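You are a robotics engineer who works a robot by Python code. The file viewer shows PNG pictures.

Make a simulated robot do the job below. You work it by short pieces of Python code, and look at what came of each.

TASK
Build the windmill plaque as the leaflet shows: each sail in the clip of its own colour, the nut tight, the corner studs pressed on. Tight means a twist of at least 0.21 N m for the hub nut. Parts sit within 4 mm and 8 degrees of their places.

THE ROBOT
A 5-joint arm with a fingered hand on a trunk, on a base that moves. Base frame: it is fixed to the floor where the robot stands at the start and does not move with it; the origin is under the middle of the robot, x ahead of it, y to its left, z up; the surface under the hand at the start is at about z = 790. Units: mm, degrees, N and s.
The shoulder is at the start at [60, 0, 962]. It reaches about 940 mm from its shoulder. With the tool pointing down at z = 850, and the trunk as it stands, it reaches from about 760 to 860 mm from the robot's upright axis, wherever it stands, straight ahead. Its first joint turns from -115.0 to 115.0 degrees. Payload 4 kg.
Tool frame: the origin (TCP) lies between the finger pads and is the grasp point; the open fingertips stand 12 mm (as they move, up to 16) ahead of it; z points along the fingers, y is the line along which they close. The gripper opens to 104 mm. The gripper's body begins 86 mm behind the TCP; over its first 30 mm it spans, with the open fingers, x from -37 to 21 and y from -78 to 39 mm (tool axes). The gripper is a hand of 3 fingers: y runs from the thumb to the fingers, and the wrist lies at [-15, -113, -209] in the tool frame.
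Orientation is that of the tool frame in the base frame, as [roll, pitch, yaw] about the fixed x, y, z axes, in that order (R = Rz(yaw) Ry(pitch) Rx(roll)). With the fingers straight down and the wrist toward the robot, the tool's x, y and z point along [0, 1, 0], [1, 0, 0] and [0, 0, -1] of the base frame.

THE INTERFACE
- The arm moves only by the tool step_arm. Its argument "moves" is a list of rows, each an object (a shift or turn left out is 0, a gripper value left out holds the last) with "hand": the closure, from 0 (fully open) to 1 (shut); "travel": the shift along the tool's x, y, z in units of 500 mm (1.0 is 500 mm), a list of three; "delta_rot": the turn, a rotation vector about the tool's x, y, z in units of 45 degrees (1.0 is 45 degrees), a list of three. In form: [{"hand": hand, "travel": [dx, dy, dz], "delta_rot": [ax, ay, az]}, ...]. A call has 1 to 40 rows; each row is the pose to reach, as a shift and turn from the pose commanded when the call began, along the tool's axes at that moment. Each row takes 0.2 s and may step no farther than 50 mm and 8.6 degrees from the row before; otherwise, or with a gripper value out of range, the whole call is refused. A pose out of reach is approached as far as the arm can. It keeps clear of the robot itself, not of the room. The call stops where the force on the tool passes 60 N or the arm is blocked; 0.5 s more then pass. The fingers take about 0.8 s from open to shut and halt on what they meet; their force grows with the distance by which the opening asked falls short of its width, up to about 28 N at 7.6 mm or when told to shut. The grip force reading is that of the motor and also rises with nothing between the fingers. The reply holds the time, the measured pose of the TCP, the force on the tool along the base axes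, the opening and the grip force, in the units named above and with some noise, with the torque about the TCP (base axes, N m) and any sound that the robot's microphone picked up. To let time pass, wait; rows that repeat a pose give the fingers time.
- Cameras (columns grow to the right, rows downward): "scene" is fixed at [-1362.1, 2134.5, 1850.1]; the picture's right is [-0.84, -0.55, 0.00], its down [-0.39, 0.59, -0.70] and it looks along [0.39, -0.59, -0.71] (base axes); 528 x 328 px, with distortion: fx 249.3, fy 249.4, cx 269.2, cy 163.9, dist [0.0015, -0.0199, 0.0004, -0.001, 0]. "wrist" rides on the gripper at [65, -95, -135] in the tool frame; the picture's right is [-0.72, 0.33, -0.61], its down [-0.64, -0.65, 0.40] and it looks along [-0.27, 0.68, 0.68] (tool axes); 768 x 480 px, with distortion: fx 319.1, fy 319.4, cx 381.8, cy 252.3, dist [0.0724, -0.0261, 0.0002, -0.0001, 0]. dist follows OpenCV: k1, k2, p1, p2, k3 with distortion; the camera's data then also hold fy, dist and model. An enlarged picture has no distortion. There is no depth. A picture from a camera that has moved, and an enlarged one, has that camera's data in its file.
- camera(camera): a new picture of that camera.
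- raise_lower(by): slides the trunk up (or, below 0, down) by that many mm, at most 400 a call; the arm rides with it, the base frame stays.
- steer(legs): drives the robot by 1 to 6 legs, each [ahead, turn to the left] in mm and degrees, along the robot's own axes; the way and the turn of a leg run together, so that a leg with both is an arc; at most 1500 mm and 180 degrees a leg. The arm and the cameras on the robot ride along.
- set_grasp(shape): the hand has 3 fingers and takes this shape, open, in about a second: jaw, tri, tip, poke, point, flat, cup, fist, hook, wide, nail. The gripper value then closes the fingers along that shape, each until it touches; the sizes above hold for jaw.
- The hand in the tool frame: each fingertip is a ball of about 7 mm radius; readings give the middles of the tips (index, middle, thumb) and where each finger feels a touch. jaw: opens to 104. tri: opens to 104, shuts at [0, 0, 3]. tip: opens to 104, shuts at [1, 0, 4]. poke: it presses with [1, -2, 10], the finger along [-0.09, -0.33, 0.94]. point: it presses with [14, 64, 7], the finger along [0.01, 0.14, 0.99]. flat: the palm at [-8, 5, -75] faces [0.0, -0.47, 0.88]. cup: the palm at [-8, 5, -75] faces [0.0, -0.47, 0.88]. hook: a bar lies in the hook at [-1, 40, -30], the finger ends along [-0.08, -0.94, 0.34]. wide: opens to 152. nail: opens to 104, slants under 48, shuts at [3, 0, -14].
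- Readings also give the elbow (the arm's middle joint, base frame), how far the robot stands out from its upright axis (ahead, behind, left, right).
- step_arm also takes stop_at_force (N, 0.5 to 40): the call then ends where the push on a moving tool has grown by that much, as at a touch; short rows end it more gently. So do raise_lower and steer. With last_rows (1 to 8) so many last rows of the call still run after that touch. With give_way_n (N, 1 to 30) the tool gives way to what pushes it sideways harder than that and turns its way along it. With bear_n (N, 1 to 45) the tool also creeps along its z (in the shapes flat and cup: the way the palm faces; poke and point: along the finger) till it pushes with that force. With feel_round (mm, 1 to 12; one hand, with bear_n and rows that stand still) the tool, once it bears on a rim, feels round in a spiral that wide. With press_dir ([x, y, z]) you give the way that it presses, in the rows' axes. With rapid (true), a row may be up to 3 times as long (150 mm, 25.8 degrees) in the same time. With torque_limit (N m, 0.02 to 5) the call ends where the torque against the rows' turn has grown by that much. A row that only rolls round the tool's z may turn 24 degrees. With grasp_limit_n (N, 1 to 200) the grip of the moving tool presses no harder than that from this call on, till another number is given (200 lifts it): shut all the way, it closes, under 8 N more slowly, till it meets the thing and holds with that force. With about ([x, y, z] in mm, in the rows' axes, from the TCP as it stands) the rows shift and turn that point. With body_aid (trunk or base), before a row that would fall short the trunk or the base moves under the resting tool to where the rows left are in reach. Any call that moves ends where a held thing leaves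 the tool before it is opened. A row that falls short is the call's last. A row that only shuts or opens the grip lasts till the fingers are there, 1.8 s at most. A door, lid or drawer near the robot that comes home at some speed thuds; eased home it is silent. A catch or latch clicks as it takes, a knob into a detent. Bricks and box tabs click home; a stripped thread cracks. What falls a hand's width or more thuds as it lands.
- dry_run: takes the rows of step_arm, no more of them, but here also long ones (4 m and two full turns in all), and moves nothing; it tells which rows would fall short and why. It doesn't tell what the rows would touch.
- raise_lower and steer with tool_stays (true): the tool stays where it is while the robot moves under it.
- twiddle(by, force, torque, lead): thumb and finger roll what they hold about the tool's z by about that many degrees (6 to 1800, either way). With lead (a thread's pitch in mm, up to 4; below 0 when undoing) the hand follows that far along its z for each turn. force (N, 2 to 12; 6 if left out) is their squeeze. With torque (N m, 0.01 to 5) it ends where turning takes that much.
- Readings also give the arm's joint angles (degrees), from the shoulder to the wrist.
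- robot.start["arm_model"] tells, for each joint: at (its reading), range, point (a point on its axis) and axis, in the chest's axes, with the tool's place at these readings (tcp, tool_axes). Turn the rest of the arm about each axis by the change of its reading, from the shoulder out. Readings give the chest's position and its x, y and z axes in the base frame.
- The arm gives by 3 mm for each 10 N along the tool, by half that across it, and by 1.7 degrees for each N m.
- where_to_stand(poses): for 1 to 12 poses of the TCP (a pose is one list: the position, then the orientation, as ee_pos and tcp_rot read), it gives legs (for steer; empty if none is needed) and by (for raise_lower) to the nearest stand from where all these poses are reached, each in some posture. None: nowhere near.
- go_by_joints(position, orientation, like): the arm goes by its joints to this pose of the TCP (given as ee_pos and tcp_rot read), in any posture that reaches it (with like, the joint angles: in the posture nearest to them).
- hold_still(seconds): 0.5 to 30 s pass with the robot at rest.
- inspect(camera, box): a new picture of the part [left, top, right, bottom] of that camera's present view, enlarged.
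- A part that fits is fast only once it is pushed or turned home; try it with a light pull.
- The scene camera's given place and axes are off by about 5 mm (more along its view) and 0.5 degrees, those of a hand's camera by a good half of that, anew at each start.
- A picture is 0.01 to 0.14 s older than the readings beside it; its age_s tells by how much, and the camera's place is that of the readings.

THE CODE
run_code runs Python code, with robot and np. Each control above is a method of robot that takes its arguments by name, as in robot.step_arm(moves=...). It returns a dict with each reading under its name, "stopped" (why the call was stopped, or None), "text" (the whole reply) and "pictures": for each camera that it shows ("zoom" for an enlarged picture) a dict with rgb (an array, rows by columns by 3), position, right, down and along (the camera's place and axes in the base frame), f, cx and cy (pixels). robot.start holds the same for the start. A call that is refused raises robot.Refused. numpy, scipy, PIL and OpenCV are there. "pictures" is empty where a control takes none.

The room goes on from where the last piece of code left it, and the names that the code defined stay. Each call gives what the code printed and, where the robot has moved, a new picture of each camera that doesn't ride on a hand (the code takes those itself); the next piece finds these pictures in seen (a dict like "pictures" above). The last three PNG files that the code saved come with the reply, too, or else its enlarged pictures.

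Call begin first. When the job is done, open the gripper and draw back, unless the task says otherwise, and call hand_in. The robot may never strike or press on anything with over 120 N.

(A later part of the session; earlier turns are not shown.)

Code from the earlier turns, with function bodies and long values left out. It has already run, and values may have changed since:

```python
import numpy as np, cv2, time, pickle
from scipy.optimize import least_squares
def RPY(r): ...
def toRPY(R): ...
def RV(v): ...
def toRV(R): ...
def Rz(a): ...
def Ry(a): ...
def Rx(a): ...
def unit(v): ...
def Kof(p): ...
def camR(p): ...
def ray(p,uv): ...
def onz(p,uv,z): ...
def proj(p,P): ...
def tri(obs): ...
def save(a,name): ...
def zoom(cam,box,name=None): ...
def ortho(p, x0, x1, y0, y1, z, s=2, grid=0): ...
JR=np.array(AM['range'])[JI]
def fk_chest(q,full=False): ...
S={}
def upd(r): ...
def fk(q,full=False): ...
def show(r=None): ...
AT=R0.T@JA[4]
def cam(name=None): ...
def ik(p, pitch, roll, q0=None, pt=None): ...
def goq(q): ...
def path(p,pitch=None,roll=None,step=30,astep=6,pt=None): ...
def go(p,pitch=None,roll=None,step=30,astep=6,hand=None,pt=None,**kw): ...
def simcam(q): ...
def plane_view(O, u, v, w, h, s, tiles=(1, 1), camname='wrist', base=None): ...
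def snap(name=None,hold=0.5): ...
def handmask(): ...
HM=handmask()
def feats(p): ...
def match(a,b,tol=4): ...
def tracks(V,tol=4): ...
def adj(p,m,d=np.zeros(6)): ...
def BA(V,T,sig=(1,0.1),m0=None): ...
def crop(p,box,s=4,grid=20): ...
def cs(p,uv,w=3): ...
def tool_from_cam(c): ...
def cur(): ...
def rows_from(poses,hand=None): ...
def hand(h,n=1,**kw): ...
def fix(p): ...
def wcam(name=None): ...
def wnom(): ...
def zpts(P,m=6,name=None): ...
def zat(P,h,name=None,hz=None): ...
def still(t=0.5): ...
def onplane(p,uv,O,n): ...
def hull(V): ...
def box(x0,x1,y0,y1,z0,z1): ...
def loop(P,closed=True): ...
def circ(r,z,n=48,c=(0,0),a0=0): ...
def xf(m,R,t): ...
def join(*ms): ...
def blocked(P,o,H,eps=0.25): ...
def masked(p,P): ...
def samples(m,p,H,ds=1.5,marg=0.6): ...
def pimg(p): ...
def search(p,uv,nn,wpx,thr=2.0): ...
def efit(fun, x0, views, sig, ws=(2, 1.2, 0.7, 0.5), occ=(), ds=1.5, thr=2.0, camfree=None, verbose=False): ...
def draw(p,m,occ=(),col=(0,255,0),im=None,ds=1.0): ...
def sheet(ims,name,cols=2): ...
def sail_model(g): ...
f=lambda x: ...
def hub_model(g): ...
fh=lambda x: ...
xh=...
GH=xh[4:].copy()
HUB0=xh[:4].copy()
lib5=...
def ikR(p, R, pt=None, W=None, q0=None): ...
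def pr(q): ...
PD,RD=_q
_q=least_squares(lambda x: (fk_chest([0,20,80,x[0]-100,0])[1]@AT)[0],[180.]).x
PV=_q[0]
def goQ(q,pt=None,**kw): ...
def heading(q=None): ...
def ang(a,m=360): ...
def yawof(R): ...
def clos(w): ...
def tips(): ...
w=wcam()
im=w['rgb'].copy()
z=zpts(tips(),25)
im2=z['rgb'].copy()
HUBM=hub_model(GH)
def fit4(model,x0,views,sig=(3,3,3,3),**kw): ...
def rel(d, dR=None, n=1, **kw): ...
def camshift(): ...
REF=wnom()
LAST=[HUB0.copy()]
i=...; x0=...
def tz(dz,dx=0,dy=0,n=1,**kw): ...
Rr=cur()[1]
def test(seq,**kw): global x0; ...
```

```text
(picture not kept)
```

```python
for dz,kw in [(-3,{}),(-3,{}),(-5,{'stop_at_force':5}),(1,{}),(0.5,{}),(9.5,{})]:
    LAST[0]=LAST[0].copy(); LAST[0][2]-=dz
    r=upd(robot.raise_lower(by=dz,**kw)); x1,i=camshift(); print(dz,'err',(x0[:3]-x1[:3])-[0,0,dz],round(x0[3]-x1[3],2),i['in'],r['time_s'],r['chest position'],S['q']); x0=x1
save(np.zeros((8,8,3),np.uint8),'x.png')
```

```text
-3 err [-0.07  0.13 -0.33] 0.01 0.9 269.5 [1.0, 1.1, 1111.5] [-31.   19.3 138.4 -14.7   0.1]
-3 err [-0.13  0.06  0.04] -0.01 0.9 270.1 [-0.2, 1.9, 1106.2] [-31.1  19.  138.4 -14.4   0.2]
-5 err [0.01 0.15 0.77] 0.0 0.9 270.8 [-0.6, 0.4, 1103.2] [-31.1  19.3 138.4 -14.7   0.2]
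1 err [ 0.03 -0.01 -1.1 ] -0.0 0.91 271.3 [-0.6, 0.4, 1103.3] [-31.1  19.3 138.4 -14.7   0.2]
0.5 err [0.01 0.13 0.52] 0.01 0.91 271.8 [-0.6, 0.3, 1103.3] [-31.1  19.2 138.4 -14.5   0.2]
9.5 err [ 0.52 -0.64 -0.15] -0.02 0.91 272.6 [0.4, 0.6, 1111.0] [-31.   18.7 138.4 -14.    0.1]
at 273 s; pictures: scene, x.png
```

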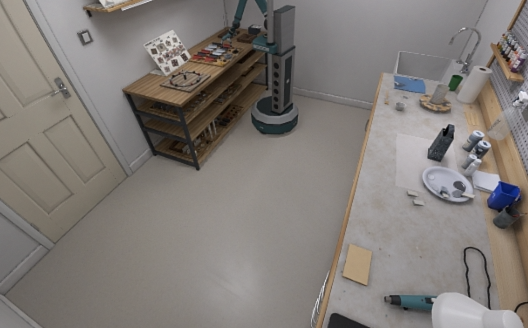

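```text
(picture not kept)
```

```python
def showt(r=None):
    r=r or S['r']; show(r); print('    tips',r['fingertips'])
go((421.6,235,860),PD,RD); still()
z=zat(HUB0[:3]+[0,0,25],45); z['mask']=HM; x,i=fit4(HUBM,HUB0,[z],ws=(3,2,1,0.5)); print(x,i['in'])
go((x[0],x[1],x[2]+36.5),PD,RD,step=8,stop_at_force=4); showt()
if not S['r']['stopped']:
    r=hand(1,3,grasp_limit_n=16); showt()
wcam('w1.png');
```

```text
[421.32 234.58 797.22   5.15] 0.91
t 275.3 pos [420.7, 234.8, 833.8] rot [180.0, 0.0, 121.1] F [-0.6, 0.8, -0.6] T [-0.01, -0.01, 0.04] w 56.2 gf 0.1 q [-31.1, 31.2, 137.1, -25.3, 0.2] base [-0.4, -4.1, 0.2] chestz 1110.9 STOP: None
    joints allow a turn about the tool's z of: [0.0, 0.0]
    tips [[8.0, 34.2, 4.4], [-8.6, 36.3, 4.0], [-0.1, -35.9, 3.1]]
t 277.3 pos [420.5, 234.6, 833.8] rot [180.0, 0.0, 121.1] F [0.0, -0.6, 0.4] T [0.02, -0.01, 0.0] w 26.7 gf 11.5 q [-31.1, 31.2, 137.1, -25.3, 0.2] base [-0.4, -4.1, 0.2] chestz 1110.9 STOP: None
    mean force: [0.15, 0.12, -0.02] | touch: [[5.6, 14.3, 3.8], [-7.4, 16.1, 3.4], [1.0, -18.2, 3.5]] | joints allow a turn about the tool's z of: [0.0, 0.0]
    tips [[9.7, 18.1, 4.1], [-9.0, 20.6, 3.6], [-0.2, -24.0, 2.8]]
at 277 s; pictures: scene, w1.png
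```

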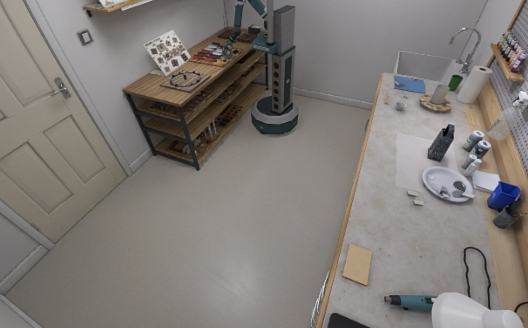

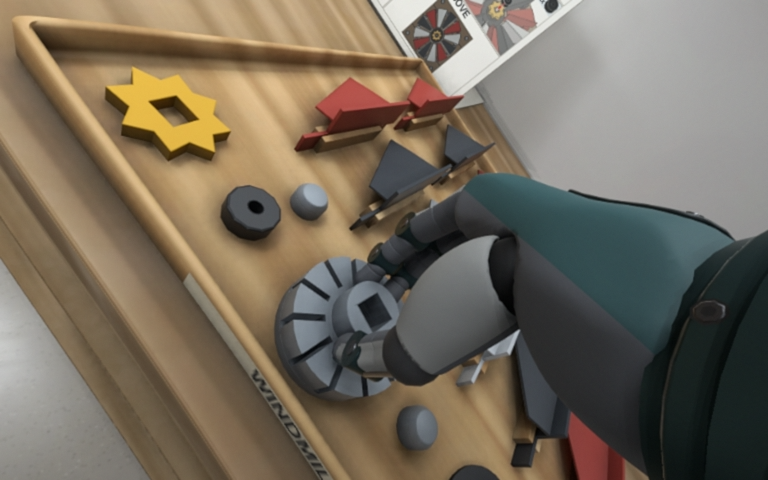

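```python
lib6 = r'''
def hmask():
    m=np.full((480,768),255,np.uint8); w=wnom(); T=tips(); u=proj(w,T).round().astype(int); U=[tuple(int(b) for b in a) for a in u]
    cv2.fillPoly(m,[np.array([[455,188],[478,168],[600,185],[768,220],[768,480],[630,480],[560,420],[510,345],[440,378],[415,392],[385,375],[378,340],[398,290],[420,250]])],0)
    for k in (0,1):
        cv2.circle(m,U[k],15,0,-1); cv2.line(m,U[k],(410,232) if k==0 else (425,255),0,30); 
    cv2.line(m,(410,232),(470,200),0,42); cv2.line(m,(425,255),(470,230),0,40)
    cv2.circle(m,U[2],21,0,-1); cv2.line(m,(U[2][0]+6,U[2][1]+4),(410,358),0,54)
    return m
def pose6(x,R0_,t0): return RV(x[3:6])@R0_, t0+x[:3]
def fit6(model,R0_,t0,views,sig=(3,3,3,3,3,3),c=(0,0,0),**kw):
    c=np.array(c,float); cw=R0_@c+t0
    def P(x):
        R=RV(x[3:6])@R0_; return R,cw+x[:3]-R@c
    x,i=efit(lambda x: xf(model,*P(x)),np.zeros(6),views,sig,**kw)
    return P(x)+(i,)
def to_tool(R,t):
    P,Rt=cur(); return Rt.T@R,Rt.T@(t-P)
def from_tool(Rh,th):
    P,Rt=cur(); return Rt@Rh,Rt@th+P
def zmodel(model,R,t,m=4,name=None):
    z=zpts(np.array(model['E']).reshape(-1,3)@R.T+t,m,name)
    if z is not None: z['mask']=hmask()
    return z
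'''
open('lib6.py','w').write(lib6); exec(lib6)
Rh,th=to_tool(Rz(x[3]),x[:3])
P,R=cur(); go(P+[0,0,25],PD,RD,step=8); go(P+[0,0,130],PD,RD); still(); showt()
R_,t_=from_tool(Rh,th); z=zmodel(HUBM,R_,t_)
R_,t_,i=fit6(HUBM,R_,t_,[z],c=(0,0,25),ws=(3,2,1,0.6,0.4)); print(toRPY(R_),t_,i['in'],i['med'],i['sd'])
Rh,th=to_tool(R_,t_); print(th)
w=wcam(); im=w['rgb'].copy(); im[hmask()==0]//=2
sheet([im,draw(z,xf(HUBM,R_,t_))],'c1.png')
```

```text
t 280.4 pos [420.4, 237.5, 961.0] rot [179.9, 0.1, 121.3] F [-0.9, 0.0, -0.6] T [-0.01, -0.02, 0.01] w 26.2 gf 16.3 q [-31.2, 8.0, 137.2, -2.2, -0.2] base [-0.4, -4.1, 0.2] chestz 1110.9 STOP: None
    mean force: [-0.15, -0.13, -0.59] | touch: [[5.8, 15.3, 3.3], [-7.0, 15.9, 4.4], [-0.6, -17.1, 3.1]]
    tips [[9.7, 18.1, 4.1], [-10.0, 19.5, 4.4], [-0.2, -22.9, 3.0]]
[0.86 0.79 4.32] [420.96 234.87 926.75] 0.94 0.03 [0.1  0.04 0.18 0.16 0.19 0.1 ]
[-1.17 -0.85 35.98]
at 280 s; pictures: scene, c1.png
```

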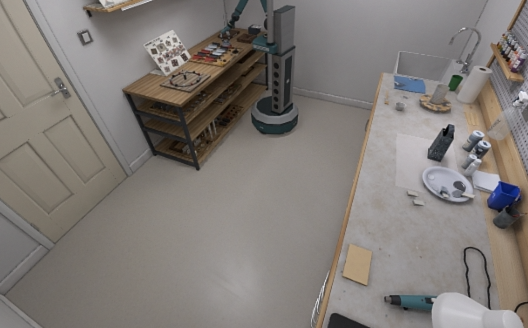

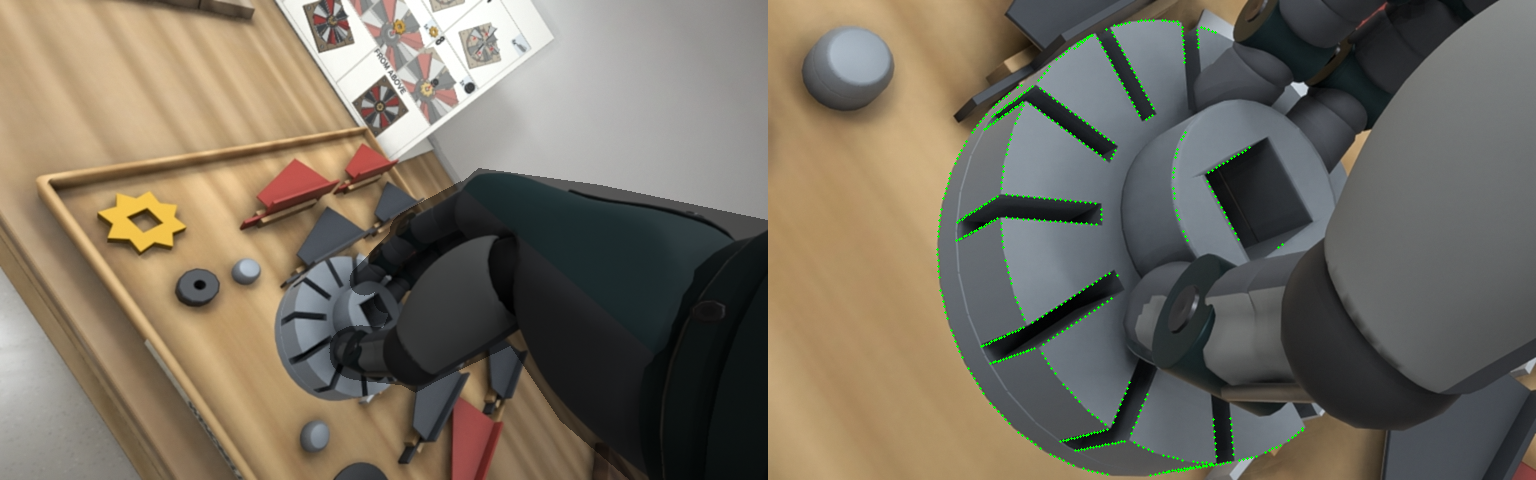

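```python
lib7 = r'''
BH=10.2
def b2w(X,Y): return (Rz(BH)@[X,Y,0])[:2]
def w2b(p): return (Rz(-BH)@[p[0],p[1],0])[:2]
def bpose(): return np.array([S['cp'][0],S['cp'][1],yawof(S['cR'])])
def steer(legs,**kw):
    r=upd(robot.steer(legs=[[float(a),float(b)] for a,b in legs],**kw))
    if r['stopped']: print('STEER STOP',r['stopped'])
    return r
def drive(xy,h,back=None):
    b=bpose(); d=np.array(xy)-b[:2]; L=np.linalg.norm(d)
    if L>3:
        a=np.degrees(np.arctan2(d[1],d[0]))
        if back is None: back=abs(ang(a+180-b[2]))+abs(ang(h-a-180))<abs(ang(a-b[2]))+abs(ang(h-a))
        if back: a+=180
        if steer([[0,ang(a-b[2])]])['stopped']: return
        b=bpose(); e=ang(a-b[2])
        if abs(e)>1.0 and L>150: steer([[0,e]]); b=bpose()
        d=np.array(xy)-b[:2]; L=d@[np.cos(np.radians(b[2])),np.sin(np.radians(b[2]))]
        if steer([[L,0]])['stopped']: return
    steer([[0,ang(h-bpose()[2])]])
    b=bpose(); print('base',b,'bench frame',w2b(b))
'''
open('lib7.py','w').write(lib7); exec(lib7)
steer([[0,97]]); show(); print(bpose(),S['r']['stands out'])
drive(b2w(25,474),BH); show()
wcam('w1.png');
```

```text
t 284.7 pos [-275.9, 395.8, 962.6] rot [179.9, 0.0, -143.1] F [0.3, 0.6, -0.9] T [0.03, 0.02, -0.04] w 26.2 gf 16.1 q [-31.2, 7.9, 137.4, -2.5, 0.0] base [0.8, 2.4, 95.8] chestz 1110.9 STOP: None
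    touch: [[5.9, 14.8, 3.6], [-8.6, 15.8, 3.9], [-0.5, -18.3, 2.7]]
[ 0.1   0.5  95.69] [479.0, 286.0, 326.0, 326.0]
base [-58.7  476.3   10.19] bench frame [ 26.57 479.17]
t 292.3 pos [312.2, 783.5, 963.3] rot [179.8, 0.1, 131.4] F [0.2, -0.2, -0.6] T [-0.01, 0.03, 0.02] w 26.3 gf 16.0 q [-31.3, 7.9, 137.4, -2.5, 0.0] base [-58.5, 480.2, 10.0] chestz 1110.4 STOP: None
    touch: [[6.8, 15.2, 4.2], [-6.9, 16.3, 3.6], [-0.1, -18.5, 3.2]]
at 292 s; pictures: scene, w1.png
```

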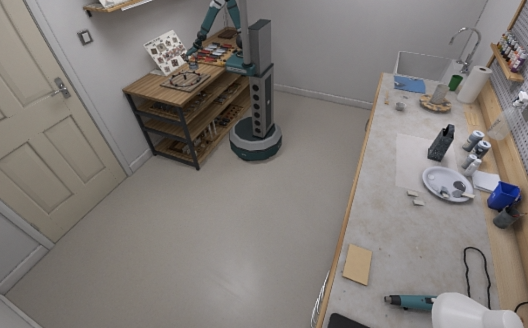

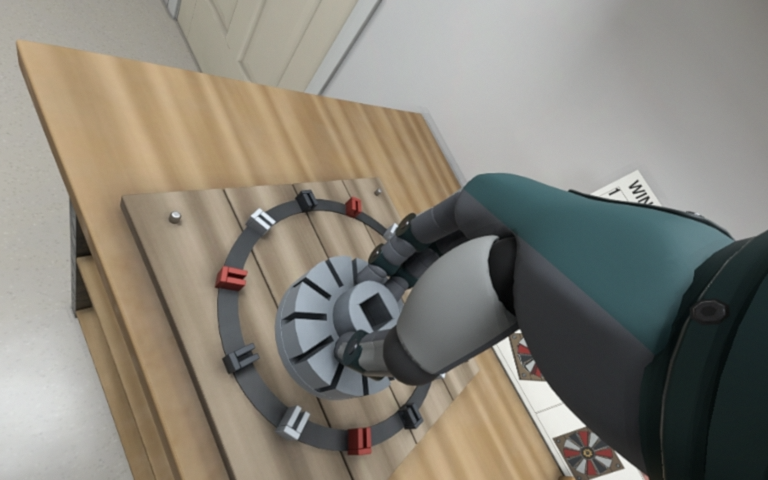

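```python
PC=np.array([418,816,810.])
PVW=[]
def clipc(k): return PC+Rz(10.2+30*k)@[128,0,10]
for p,pi,ro in [((490,770,930),150,0),((450,700,940),160,-45),((520,830,940),160,35)]:
    go(p,pi,ro); still(); m=hmask(); cv2.ellipse(m,(335,328),(68,80),0,0,360,0,-1)
    w=wcam(); w['mask']=m; row=[w]
    for P_,h in [(PC+[0,0,35],45)]+[(clipc(k),22) for k in range(12)]:
        u=proj(w,P_).round().astype(int)
        if 10<u[0]<758 and 10<u[1]<470 and m[u[1],u[0]]:
            z=zat(P_,h,hz=h*0.8); z['mask']=m; z['at']=P_; row.append(z)
    PVW.append(row); print(len(row))
sheet([r[0] for r in PVW]+[PVW[0][1],PVW[1][1],PVW[2][1]],'c1.png',3)
sheet([PVW[0][2],PVW[0][4],PVW[0][6],PVW[0][7]],'c2.png',2)
```

```text
6
8
5
Traceback (most recent call last):
  File "code33", line 14, in <module>
    sheet([PVW[0][2],PVW[0][4],PVW[0][6],PVW[0][7]],'c2.png',2)
                               ~~~~~~^^^
IndexError: list index out of range
at 301 s; pictures: scene
```

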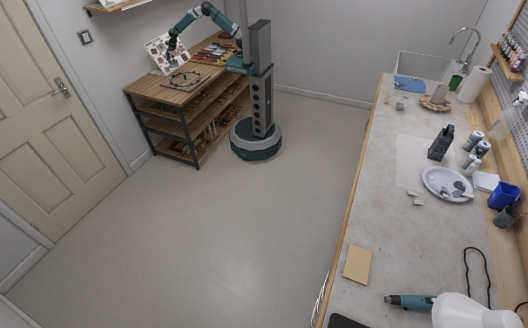

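```python
sheet([r[0] for r in PVW]+[PVW[0][1],PVW[1][1],PVW[2][1]],'c1.png',3)
sheet([PVW[0][2],PVW[0][4],PVW[1][3],PVW[1][6],PVW[2][2],PVW[2][3]],'c2.png',3)
for r in PVW: print([z['at'].round().tolist() for z in r[1:]])
```

```text
[[418.0, 816.0, 845.0], [544.0, 839.0, 820.0], [516.0, 899.0, 820.0], [461.0, 936.0, 820.0], [395.0, 942.0, 820.0]]
[[418.0, 816.0, 845.0], [544.0, 839.0, 820.0], [516.0, 899.0, 820.0], [461.0, 936.0, 820.0], [292.0, 793.0, 820.0], [320.0, 733.0, 820.0], [375.0, 696.0, 820.0]]
[[516.0, 899.0, 820.0], [461.0, 936.0, 820.0], [395.0, 942.0, 820.0], [501.0, 718.0, 820.0]]
at 301 s; pictures: none, as the robot has not moved
```

View /workdir/runs/start0/c1.png

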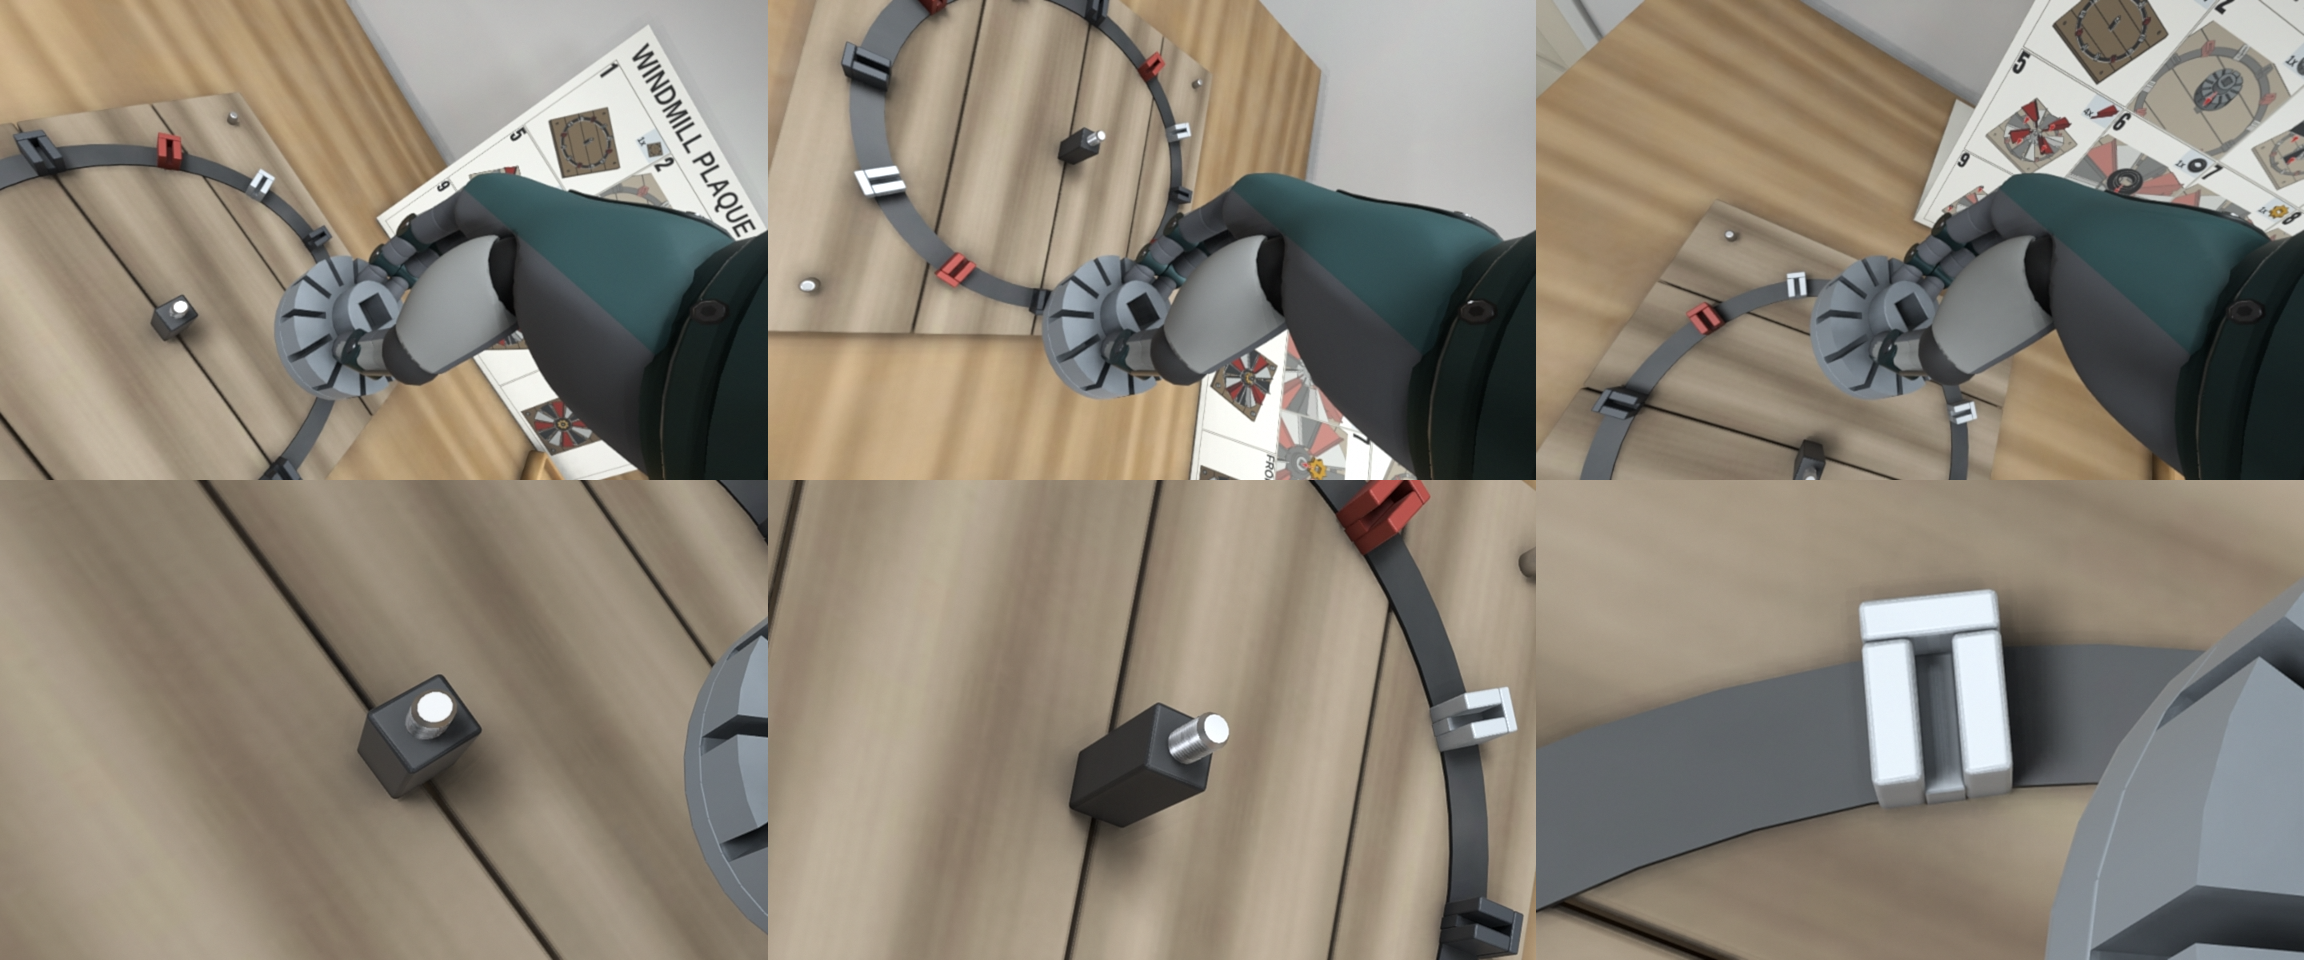

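View /workdir/runs/start0/c2.png

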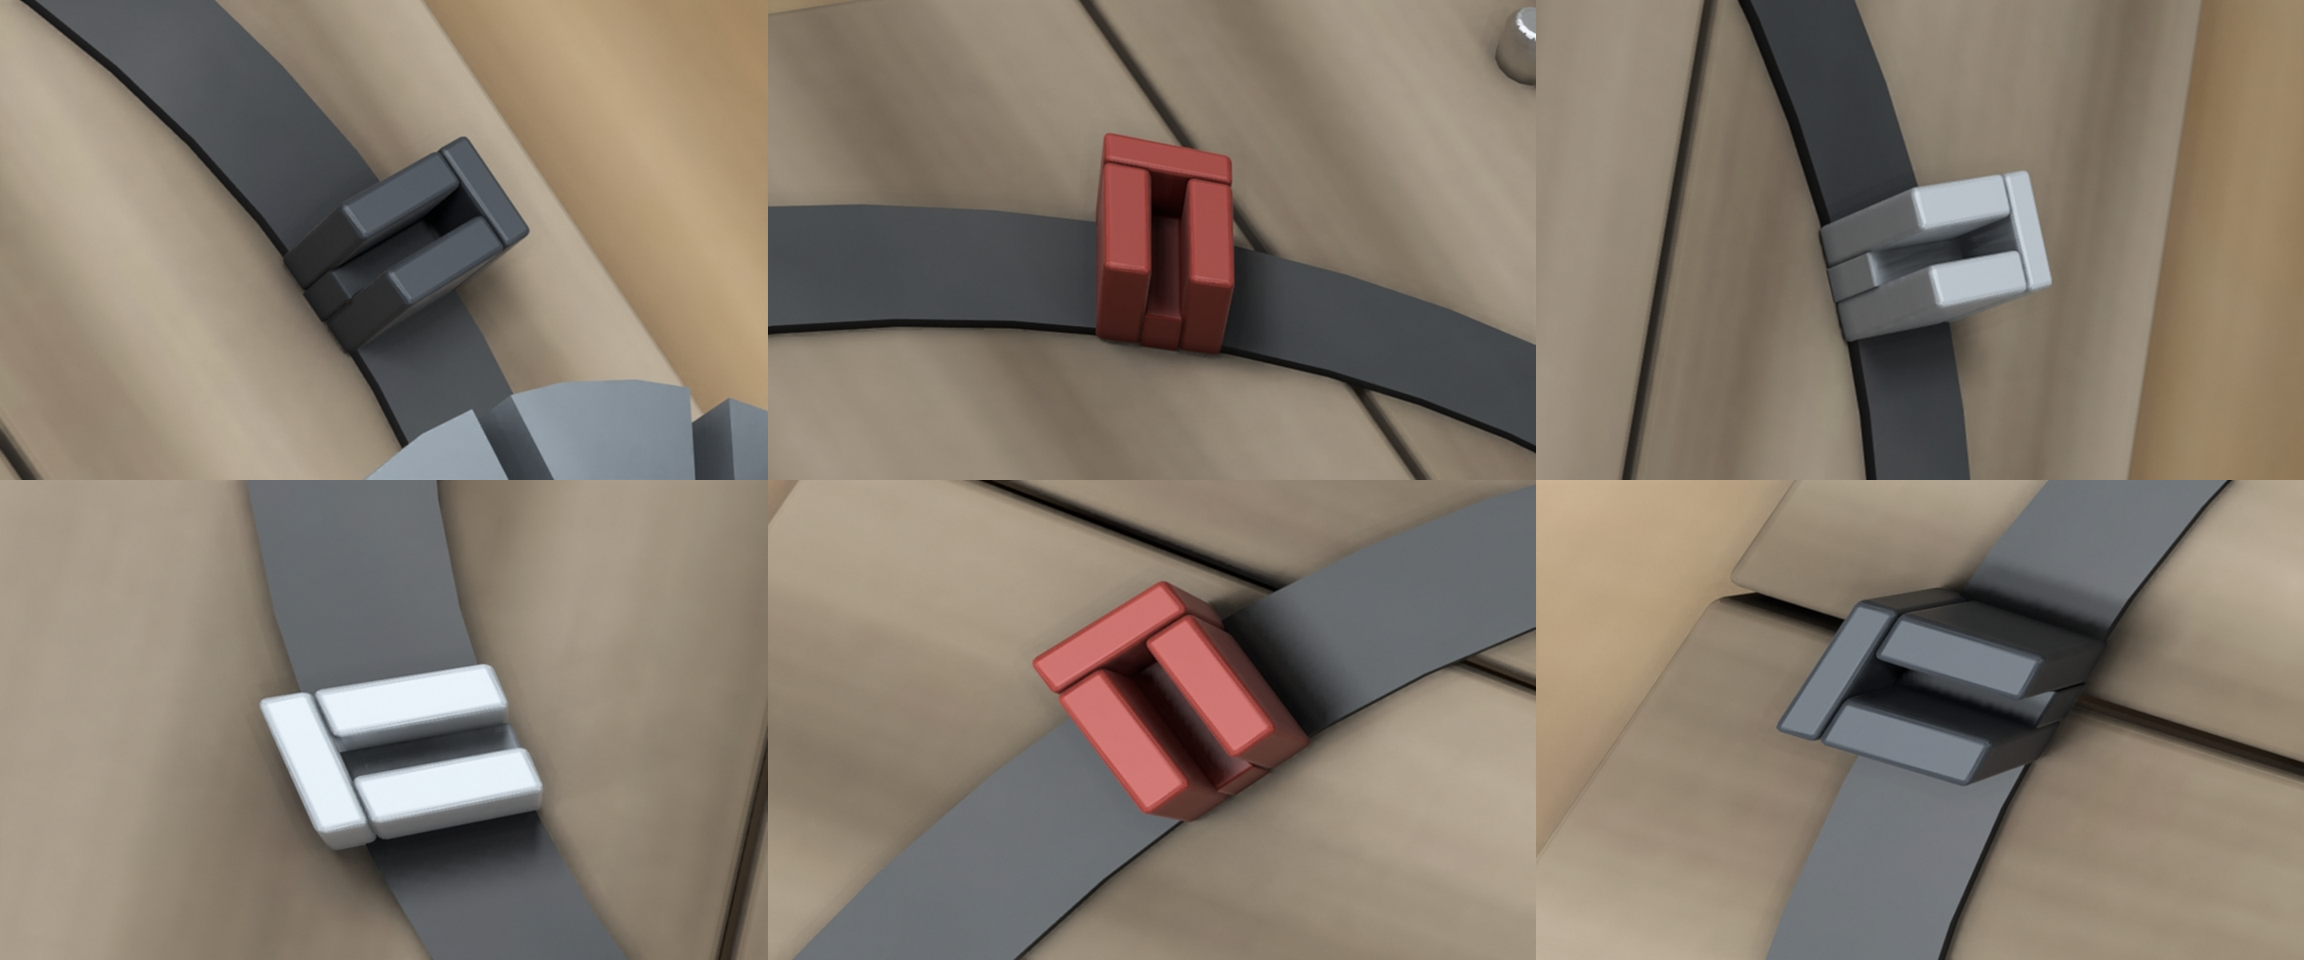

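```python
src=open('lib4.py').read()
src=src.replace("n=len(x0); nv=len(views); sig=np.array(sig,float)","n=len(x0); nv=len(views); sig=np.array(sig,float); gl=[v.get('grp',('u',k)) for k,v in enumerate(views)]; gu=list(dict.fromkeys(gl)); gi=[gu.index(a) for a in gl]; ng=len(gu)")
src=src.replace("x0=np.r_[x0,np.zeros(3*nv)]; sig=np.r_[sig,[camfree]*(3*nv)]","x0=np.r_[x0,np.zeros(3*ng)]; sig=np.r_[sig,[camfree]*(3*ng)]").replace("x[n+3*i:n+3*i+3]","x[n+3*gi[i]:n+3*gi[i]+3]")
open('lib4.py','w').write(src); exec(src)
print(tri([(PVW[0][1],(435,228)),(PVW[1][1],(447,248))]))
print(tri([(PVW[0][1],(369,229)),(PVW[1][1],(389,222))]),tri([(PVW[0][1],(412,290)),(PVW[1][1],(381,281))]),tri([(PVW[0][1],(394,319)),(PVW[1][1],(301,326))]))
print(tri([(PVW[0][4],(338,134)),(PVW[2][2],(264,182))]),tri([(PVW[0][4],(464,157)),(PVW[2][2],(398,100))]),tri([(PVW[0][4],(330,268)),(PVW[2][2],(378,333))]))
```

```text
(array([418.64, 814.73, 875.88]), array([0.39, 0.39]))
(array([410.81, 822.13, 856.97]), array([0.35, 0.35])) (array([412.65, 806.56, 861.71]), array([0.48, 0.48])) (array([412.54, 806.22, 814.87]), array([0.29, 0.29]))
(array([460.26, 950.66, 825.61]), array([0.09, 0.09])) (array([473.26, 945.91, 826.11]), array([0.04, 0.04])) (array([453.43, 932.81, 823.95]), array([0.22, 0.22]))
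at 301 s; pictures: none, as the robot has not moved
```

```python
for k,r in enumerate(PVW):
    for z in r: z['grp']=k
def clip_model(g):
    r0,r1,r2,cw,sw,hc=g
    E=loop([(r0,sw,hc),(r1,sw,hc),(r1,-sw,hc),(r0,-sw,hc),(r0,-cw,hc),(r2,-cw,hc),(r2,cw,hc),(r0,cw,hc)])
    E+=[(np.array([a,b,2.]),np.array([a,b,hc-1])) for a,b in [(r0,cw),(r0,-cw),(r2,cw),(r2,-cw)]]
    return {'E':np.array(E,float),'V':[box(r0,r2,sw,cw,0,hc),box(r0,r2,-cw,-sw,0,hc),box(r1,r2,-cw,cw,0,hc)]}
def post_model(g):
    a,hp,rt,ht=g
    E=loop([(a,a,hp),(-a,a,hp),(-a,-a,hp),(a,-a,hp)])+loop([(a,a,0),(-a,a,0),(-a,-a,0),(a,-a,0)])+[(np.array([s*a*.98,t*a*.98,1]),np.array([s*a*.98,t*a*.98,hp-1])) for s in (-1,1) for t in (-1,1)]+loop(circ(rt,ht,16))
    return {'E':np.array(E,float),'V':[box(-a,a,-a,a,0,hp),np.array(circ(4,hp,8)+circ(4,ht-1,8))]}
def plaque_model(g,post=True):
    B,ri,ro,hr=g[:4]; c=clip_model(g[4:10])
    E=loop(circ(ri,0,48))+loop(circ(ro,hr,48))+loop([(B,B,0),(-B,B,0),(-B,-B,0),(B,-B,0)])
    ms=[{'E':np.array(E,float),'V':[]}]+[xf(c,Rz(30*k),np.zeros(3)) for k in range(12)]
    if post: ms.append(post_model(g[10:14]))
    return join(*ms)
gp0=[160,120,136,1.5,120,135.5,139.5,7,2,22,8,55,3,72]
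fp=lambda x: xf(plaque_model(x[4:]),Rz(x[3]),x[:3])
allv=[z for r in PVW for z in r]
t0=time.time()
xp,inf=efit(fp,[418.8,815,804,10.3]+gp0,allv,[3,3,3,1]+[3]*14,camfree=0.5,ws=(4,3,2,1.5,1,0.7,0.5),ds=2.5)
print(xp,inf['n'],inf['med'],inf['in'],inf['sd'],inf['dc'],time.time()-t0)
V=inf['views']; sheet([draw(p,fp(xp)) for p in [V[0],V[1],V[4],V[7],V[12],V[16]]],'c1.png',3)
```

```text
[419.56 816.35 809.04  10.48 159.38 121.43 137.64   1.73 120.63 136.16 140.3    6.86   2.08  17.66   7.74  47.21   2.93  63.27] 3883 0.157 0.64 [0.29 0.3  0.88 0.01 0.47 0.36 0.41 0.09 0.36 0.41 0.42 0.03 0.03 0.1  0.04 0.26 0.08 0.28] [[ 0.18  0.56 -0.08]
 [-0.07 -0.63 -0.12]
 [-0.14  0.03  0.06]] 6.464656352996826
at 301 s; pictures: none, as the robot has not moved
```

View /workdir/runs/start0/c1.png

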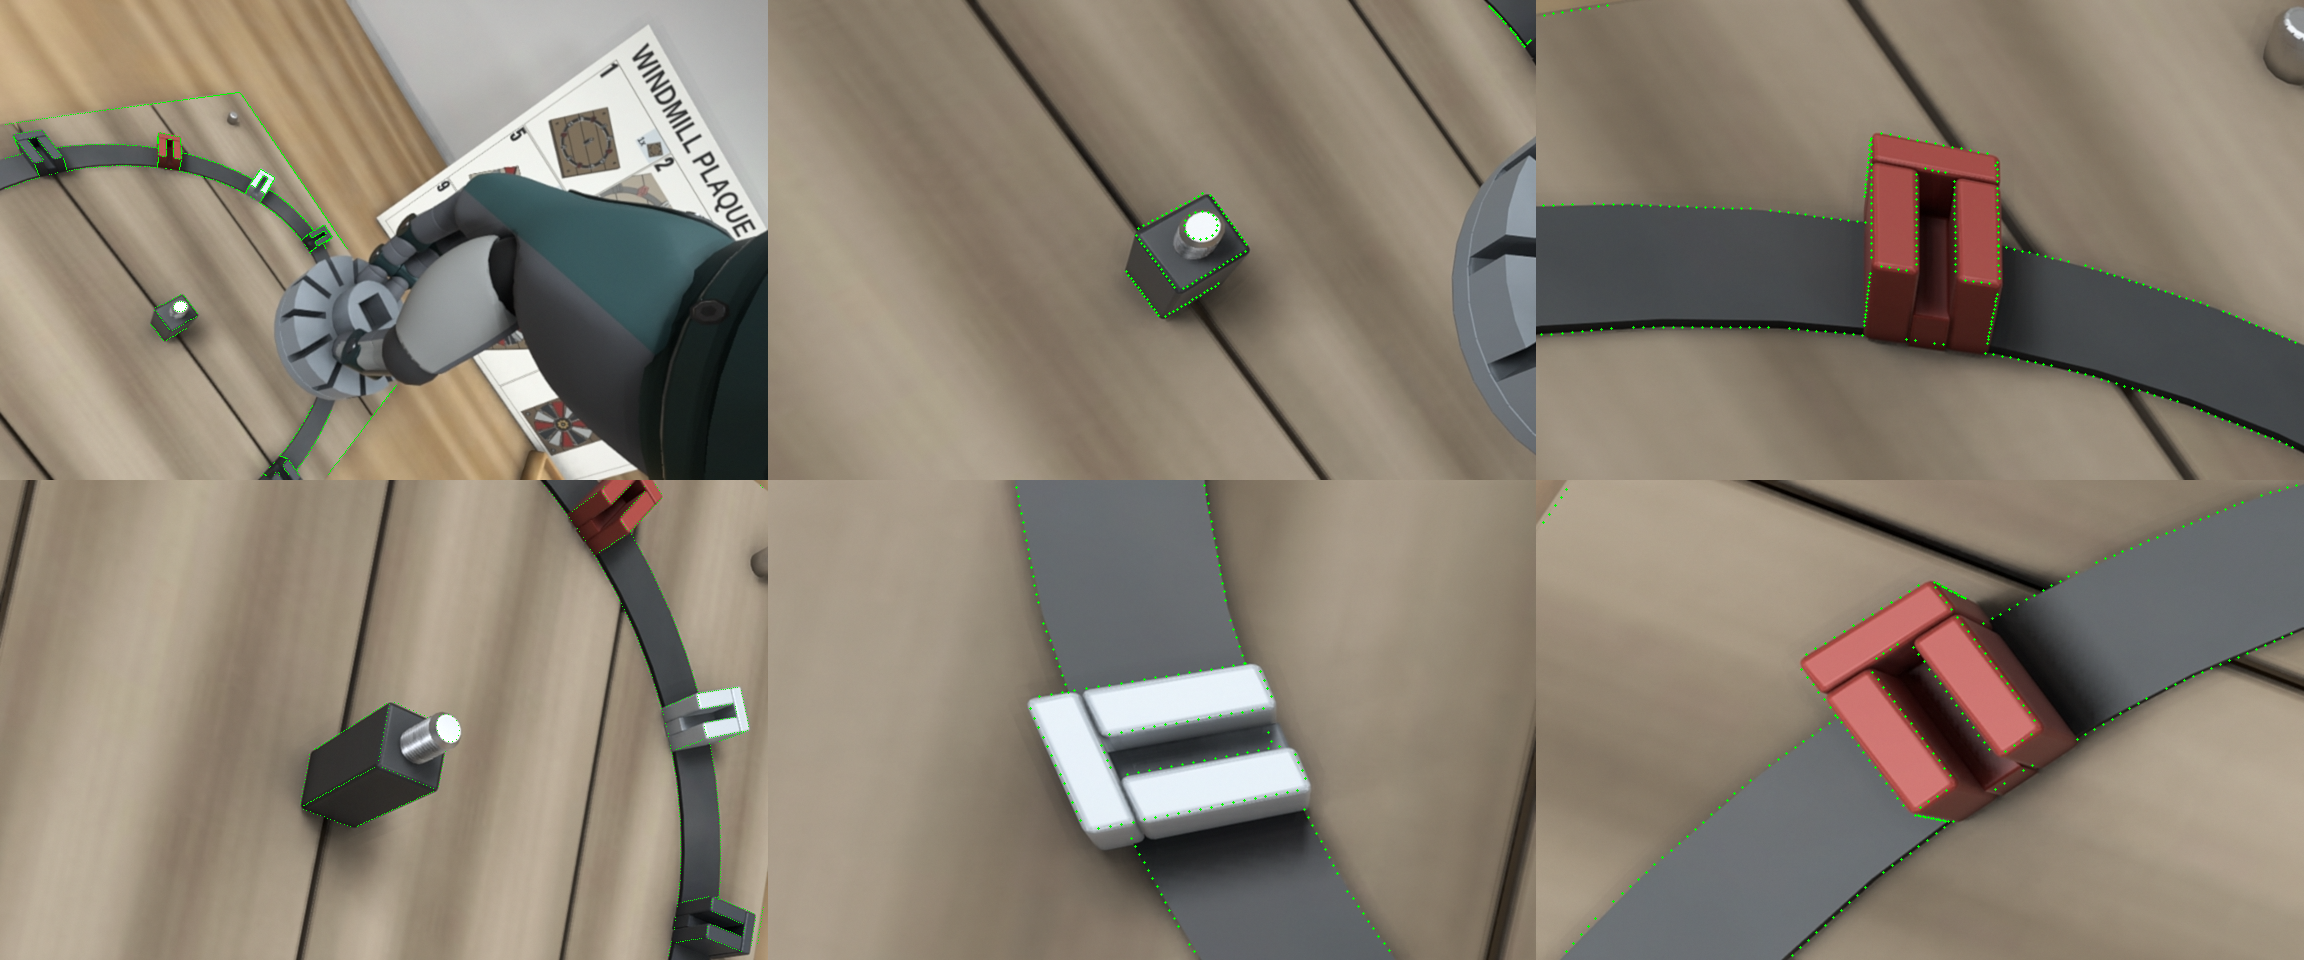

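```python
GP=xp[4:].copy(); PL=xp[:4].copy(); PLM=plaque_model(GP)
def hub_target(zb,yaw=None):
    Rd=Rz(PL[3] if yaw is None else yaw)@Rh.T
    return ikR([PL[0],PL[1],zb],Rd,pt=th,W=[1,1,0.3])
go((440,800,940),PD,0)
q,ok,err=hub_target(885); print(q,ok,err)
goQ(q,pt=th); still()
R_,t_=from_tool(Rh,th); z=zmodel(HUBM,R_,t_)
R_,t_,i=fit6(HUBM,R_,t_,[z],c=(0,0,25),ws=(3,2,1,0.6,0.4)); print(toRPY(R_),t_,i['in'],i['med'])
Rh,th=to_tool(R_,t_); print(th)
w=wcam(); w['mask']=hmask()
occ=xf(HUBM,R_,t_)['V']
zp=zat(PL[:3]+[0,0,30],40,hz=30); zp['mask']=w['mask']
x,i=fit4(PLM,PL,[w,zp],occ=occ,ws=(2,1.2,0.7,0.5),ds=2); print(x,i['in'],i['med'],i['sd'])
sheet([draw(p,xf(PLM,Rz(x[3]),x[:3]),occ) for p in (w,zp)],'c1.png')
```

```text
[-26.52  26.33 118.47  -2.1   -1.88] True [0.08 0.06 0.75]
[ 0.24  1.62 10.33] [421.64 818.87 886.99] 0.94 0.036
[-0.48 -0.72 35.82]
[420.25 817.11 809.78  10.49] 0.53 0.222 [0.04 0.04 0.06 0.02]
at 305 s; pictures: scene, c1.png
```

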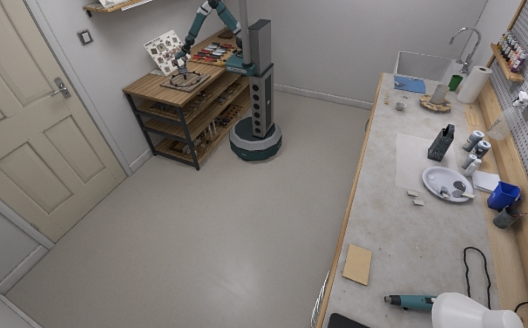

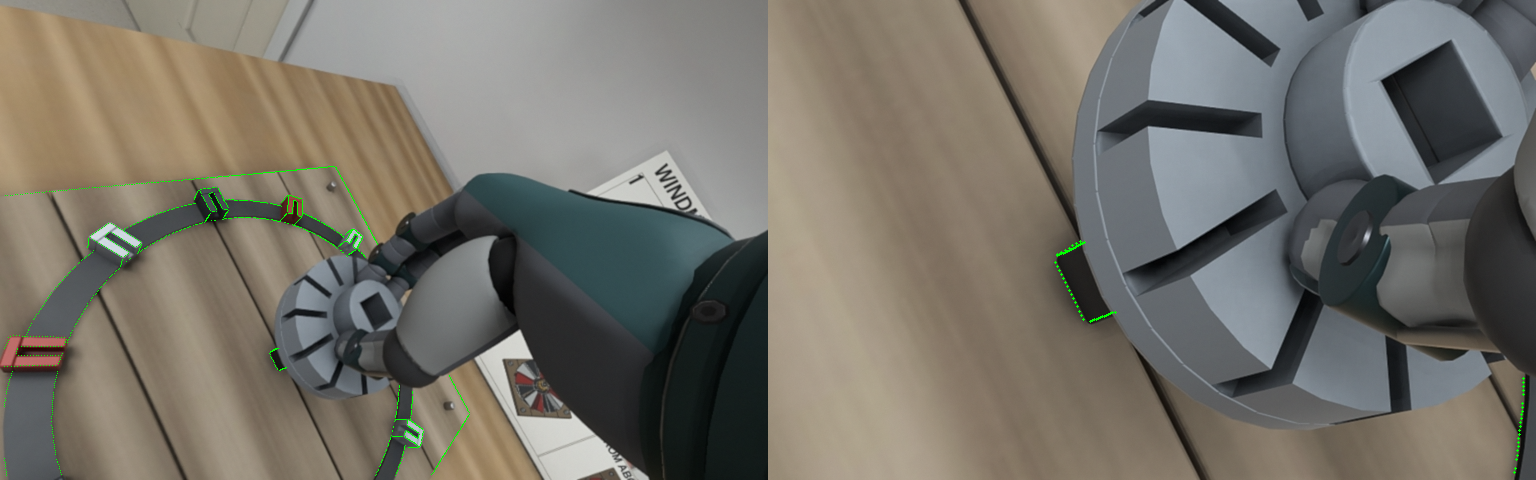

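```python
def moveq(q,n=1,hand=None,**kw):
    # straight rows from the present joints to q
    q0=S['q']; P0,R0_=cur(); P1,R1=fk(q); rv=toRV(R0_.T@R1)
    n=int(max(n,np.ceil(np.linalg.norm(P1-P0)/40),np.ceil(np.linalg.norm(rv)/7)))
    ps=[(P0+(P1-P0)*(i+1)/n,R0_@RV(rv*(i+1)/n)) for i in range(n)]
    return upd(robot.step_arm(moves=rows_from(ps,hand),**kw))
def meas_hub():
    global Rh,th,PL
    R_,t_=from_tool(Rh,th); z=zmodel(HUBM,R_,t_)
    R_,t_,i=fit6(HUBM,R_,t_,[z],c=(0,0,25),ws=(2,1,0.6,0.4)); Rh,th=to_tool(R_,t_)
    w=wcam(); w['mask']=hmask(); occ=xf(HUBM,R_,t_)['V']
    zp=zat(PL[:3]+[0,0,20],40,hz=30); zp['mask']=w['mask']
    x,j=fit4(PLM,PL,[w,zp],occ=occ,ws=(2,1.2,0.7,0.5),ds=2); PL=x
    print('hub in plaque',Rz(-x[3])@(t_-x[:3]),toRPY(Rz(-x[3])@R_),i['in'],j['in'],'PL',x)
    return draw(zp,join(xf(PLM,Rz(x[3]),x[:3]),xf(HUBM,R_,t_)))
PL=x
q,ok,err=hub_target(PL[2]+56); print(err); moveq(q,4,stop_at_force=3); show(); im=meas_hub()
q,ok,err=hub_target(PL[2]+51); print(err); moveq(q,2,stop_at_force=3); show(); im=meas_hub()
save(im,'c1.png')
```

```text
[0.1  0.07 0.95]
t 306.1 pos [416.7, 817.1, 900.4] rot [178.1, 1.6, 128.9] F [-0.2, 0.8, -0.6] T [0.02, 0.0, 0.02] w 26.9 gf 16.2 q [-26.7, 28.9, 119.9, -7.6, -2.7] base [-58.5, 480.2, 10.0] chestz 1110.2 STOP: None
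    touch: [[7.1, 16.1, 4.3], [-6.4, 17.1, 4.0], [1.1, -18.1, 3.6]] | joints allow a turn about the tool's z of: [0.0, 0.0]
hub in plaque [-0.58  0.5  54.65] [ 0.34 -0.1   0.83] 0.94 0.54 PL [419.36 817.13 808.95  10.55]
[0.1  0.07 0.95]
t 307.0 pos [418.3, 816.6, 896.9] rot [178.5, 2.0, 129.3] F [0.2, -0.4, -0.3] T [0.02, 0.0, -0.01] w 26.9 gf 15.5 q [-26.6, 29.4, 119.6, -7.5, -3.2] base [-58.5, 480.2, 10.0] chestz 1110.2 STOP: None
    touch: [[8.0, 16.0, 3.4], [-6.8, 16.8, 3.6], [1.6, -18.1, 2.6]] | joints allow a turn about the tool's z of: [0.0, 0.0]
hub in plaque [ 0.31  0.01 51.54] [-0.07  0.04  1.19] 0.95 0.54 PL [419.41 816.44 808.79  10.49]
at 307 s; pictures: scene, c1.png
```

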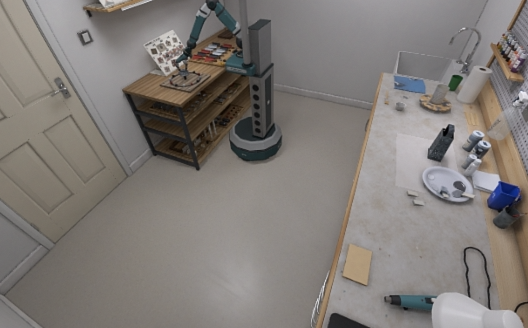

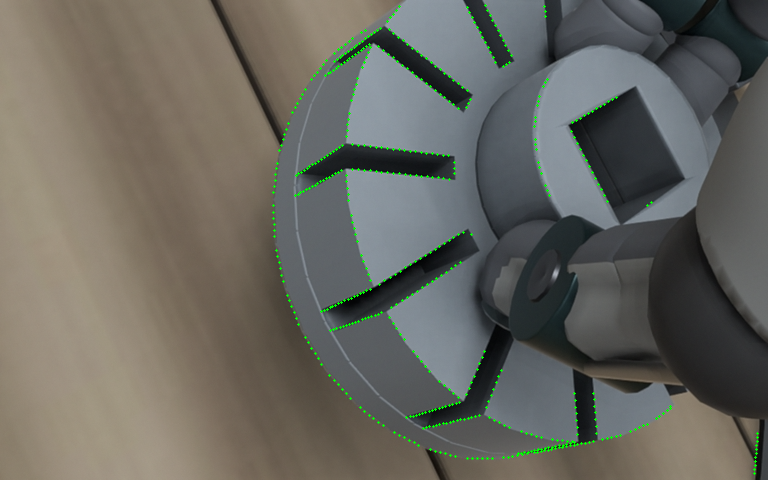

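```python
q,ok,err=hub_target(PL[2]+85); moveq(q,4)
steer([[-24,0]]); print(bpose())
q,ok,err=hub_target(PL[2]+75); print(err); moveq(q,3); im=meas_hub()
q,ok,err=hub_target(PL[2]+56); print(err); moveq(q,4,stop_at_force=3); im=meas_hub()
q,ok,err=hub_target(PL[2]+51); print(err); moveq(q,2,stop_at_force=3); show(); im=meas_hub()
save(im,'c1.png')
```

```text
[-81.8  471.8   10.25]
[0.02 0.01 0.15]
hub in plaque [ 0.26  1.26 73.45] [-0.65 -1.32  1.73] 0.94 0.53 PL [419.42 815.09 810.13  10.61]
[-0.   -0.   -0.03]
hub in plaque [ 0.48  0.23 56.95] [-0.08 -0.   -1.66] 0.94 0.56 PL [418.76 815.23 809.7   10.59]
[-0.16 -0.12 -1.48]
t 312.6 pos [419.5, 818.4, 894.7] rot [179.4, 0.8, 126.8] F [-0.2, 0.3, -0.8] T [-0.01, 0.04, 0.01] w 25.5 gf 15.7 q [-25.4, 31.9, 114.4, -4.0, -1.3] base [-82.1, 473.9, 10.2] chestz 1110.9 STOP: None
    touch: [[7.4, 14.8, 3.7], [-6.9, 16.0, 3.6], [1.3, -18.1, 3.1]] | joints allow a turn about the tool's z of: [0.0, 0.0]
hub in plaque [-0.24  0.7  49.97] [ 0.05 -0.14 -1.61] 0.94 0.56 PL [420.23 815.42 810.91  10.44]
at 313 s; pictures: scene, c1.png
```

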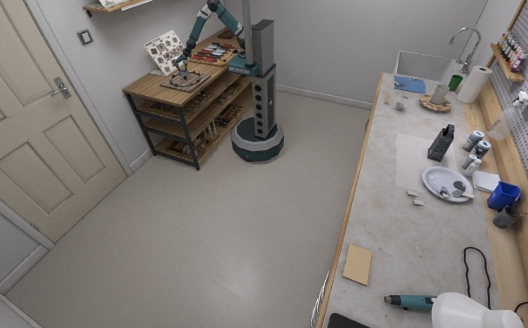

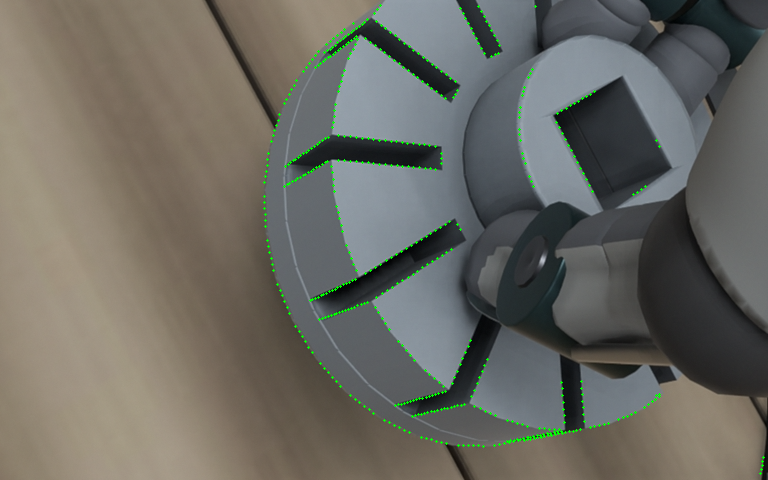

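```python
def inhand():
    global Rh,th
    R_,t_=from_tool(Rh,th); z=zmodel(HUBM,R_,t_)
    R_,t_,i=fit6(HUBM,R_,t_,[z],c=(0,0,25),ws=(2,1,0.6,0.4)); Rh,th=to_tool(R_,t_)
    print(th,toRV(Rh@Rref.T),i['in'],S['r']['width'],S['r']['gripper_force'],S['q'],S['r']['time_s'])
Rref=Rh.copy()
inhand(); still(1); inhand(); still(3); inhand()
for d in [6,-2,2,-2,2,-2]:
    rel([0,0,d]); inhand()
save(np.zeros((8,8,3),np.uint8),'x.png')
```

```text
[-0.58 -0.66 36.13] [-0.01 -0.   -0.  ] 0.94 25.5 15.7 [-25.4  31.9 114.4  -4.   -1.3] 312.6
[-0.57 -0.66 36.14] [-0.    0.01 -0.01] 0.95 25.5 16.1 [-25.4  31.9 114.4  -3.9  -1.3] 313.6
[-1.17 -0.57 36.1 ] [-0.09 -0.2   0.4 ] 0.94 25.9 15.9 [-25.4  31.9 114.4  -3.9  -1.3] 316.6
[-1.18 -0.55 36.11] [-0.08 -0.2   0.39] 0.94 25.9 15.9 [-25.4  31.1 114.4  -3.1  -1.4] 317.4
[-1.17 -0.55 36.1 ] [-0.09 -0.19  0.38] 0.95 25.9 15.9 [-25.5  31.2 114.6  -3.5  -1.3] 318.1
[-1.66 -0.53 36.05] [ 0.02 -0.19 -1.17] 0.93 25.9 16.2 [-25.4  31.  114.6  -3.2  -1.4] 318.7
[-1.66 -0.57 36.04] [ 0.04 -0.19 -1.17] 0.94 25.9 16.0 [-25.4  31.3 114.6  -3.5  -1.3] 319.3
[-1.65 -0.57 36.05] [ 0.04 -0.18 -1.17] 0.94 25.9 16.6 [-25.4  31.1 114.5  -3.2  -1.3] 319.8
[-1.46 -0.63 36.02] [ 0.1  -0.03 -1.3 ] 0.94 25.6 16.4 [-25.4  31.3 114.5  -3.4  -1.4] 320.4
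at 320 s; pictures: scene, x.png
```

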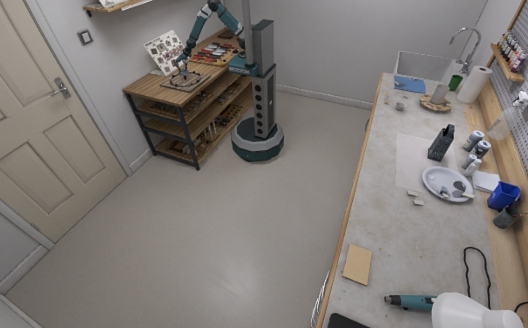

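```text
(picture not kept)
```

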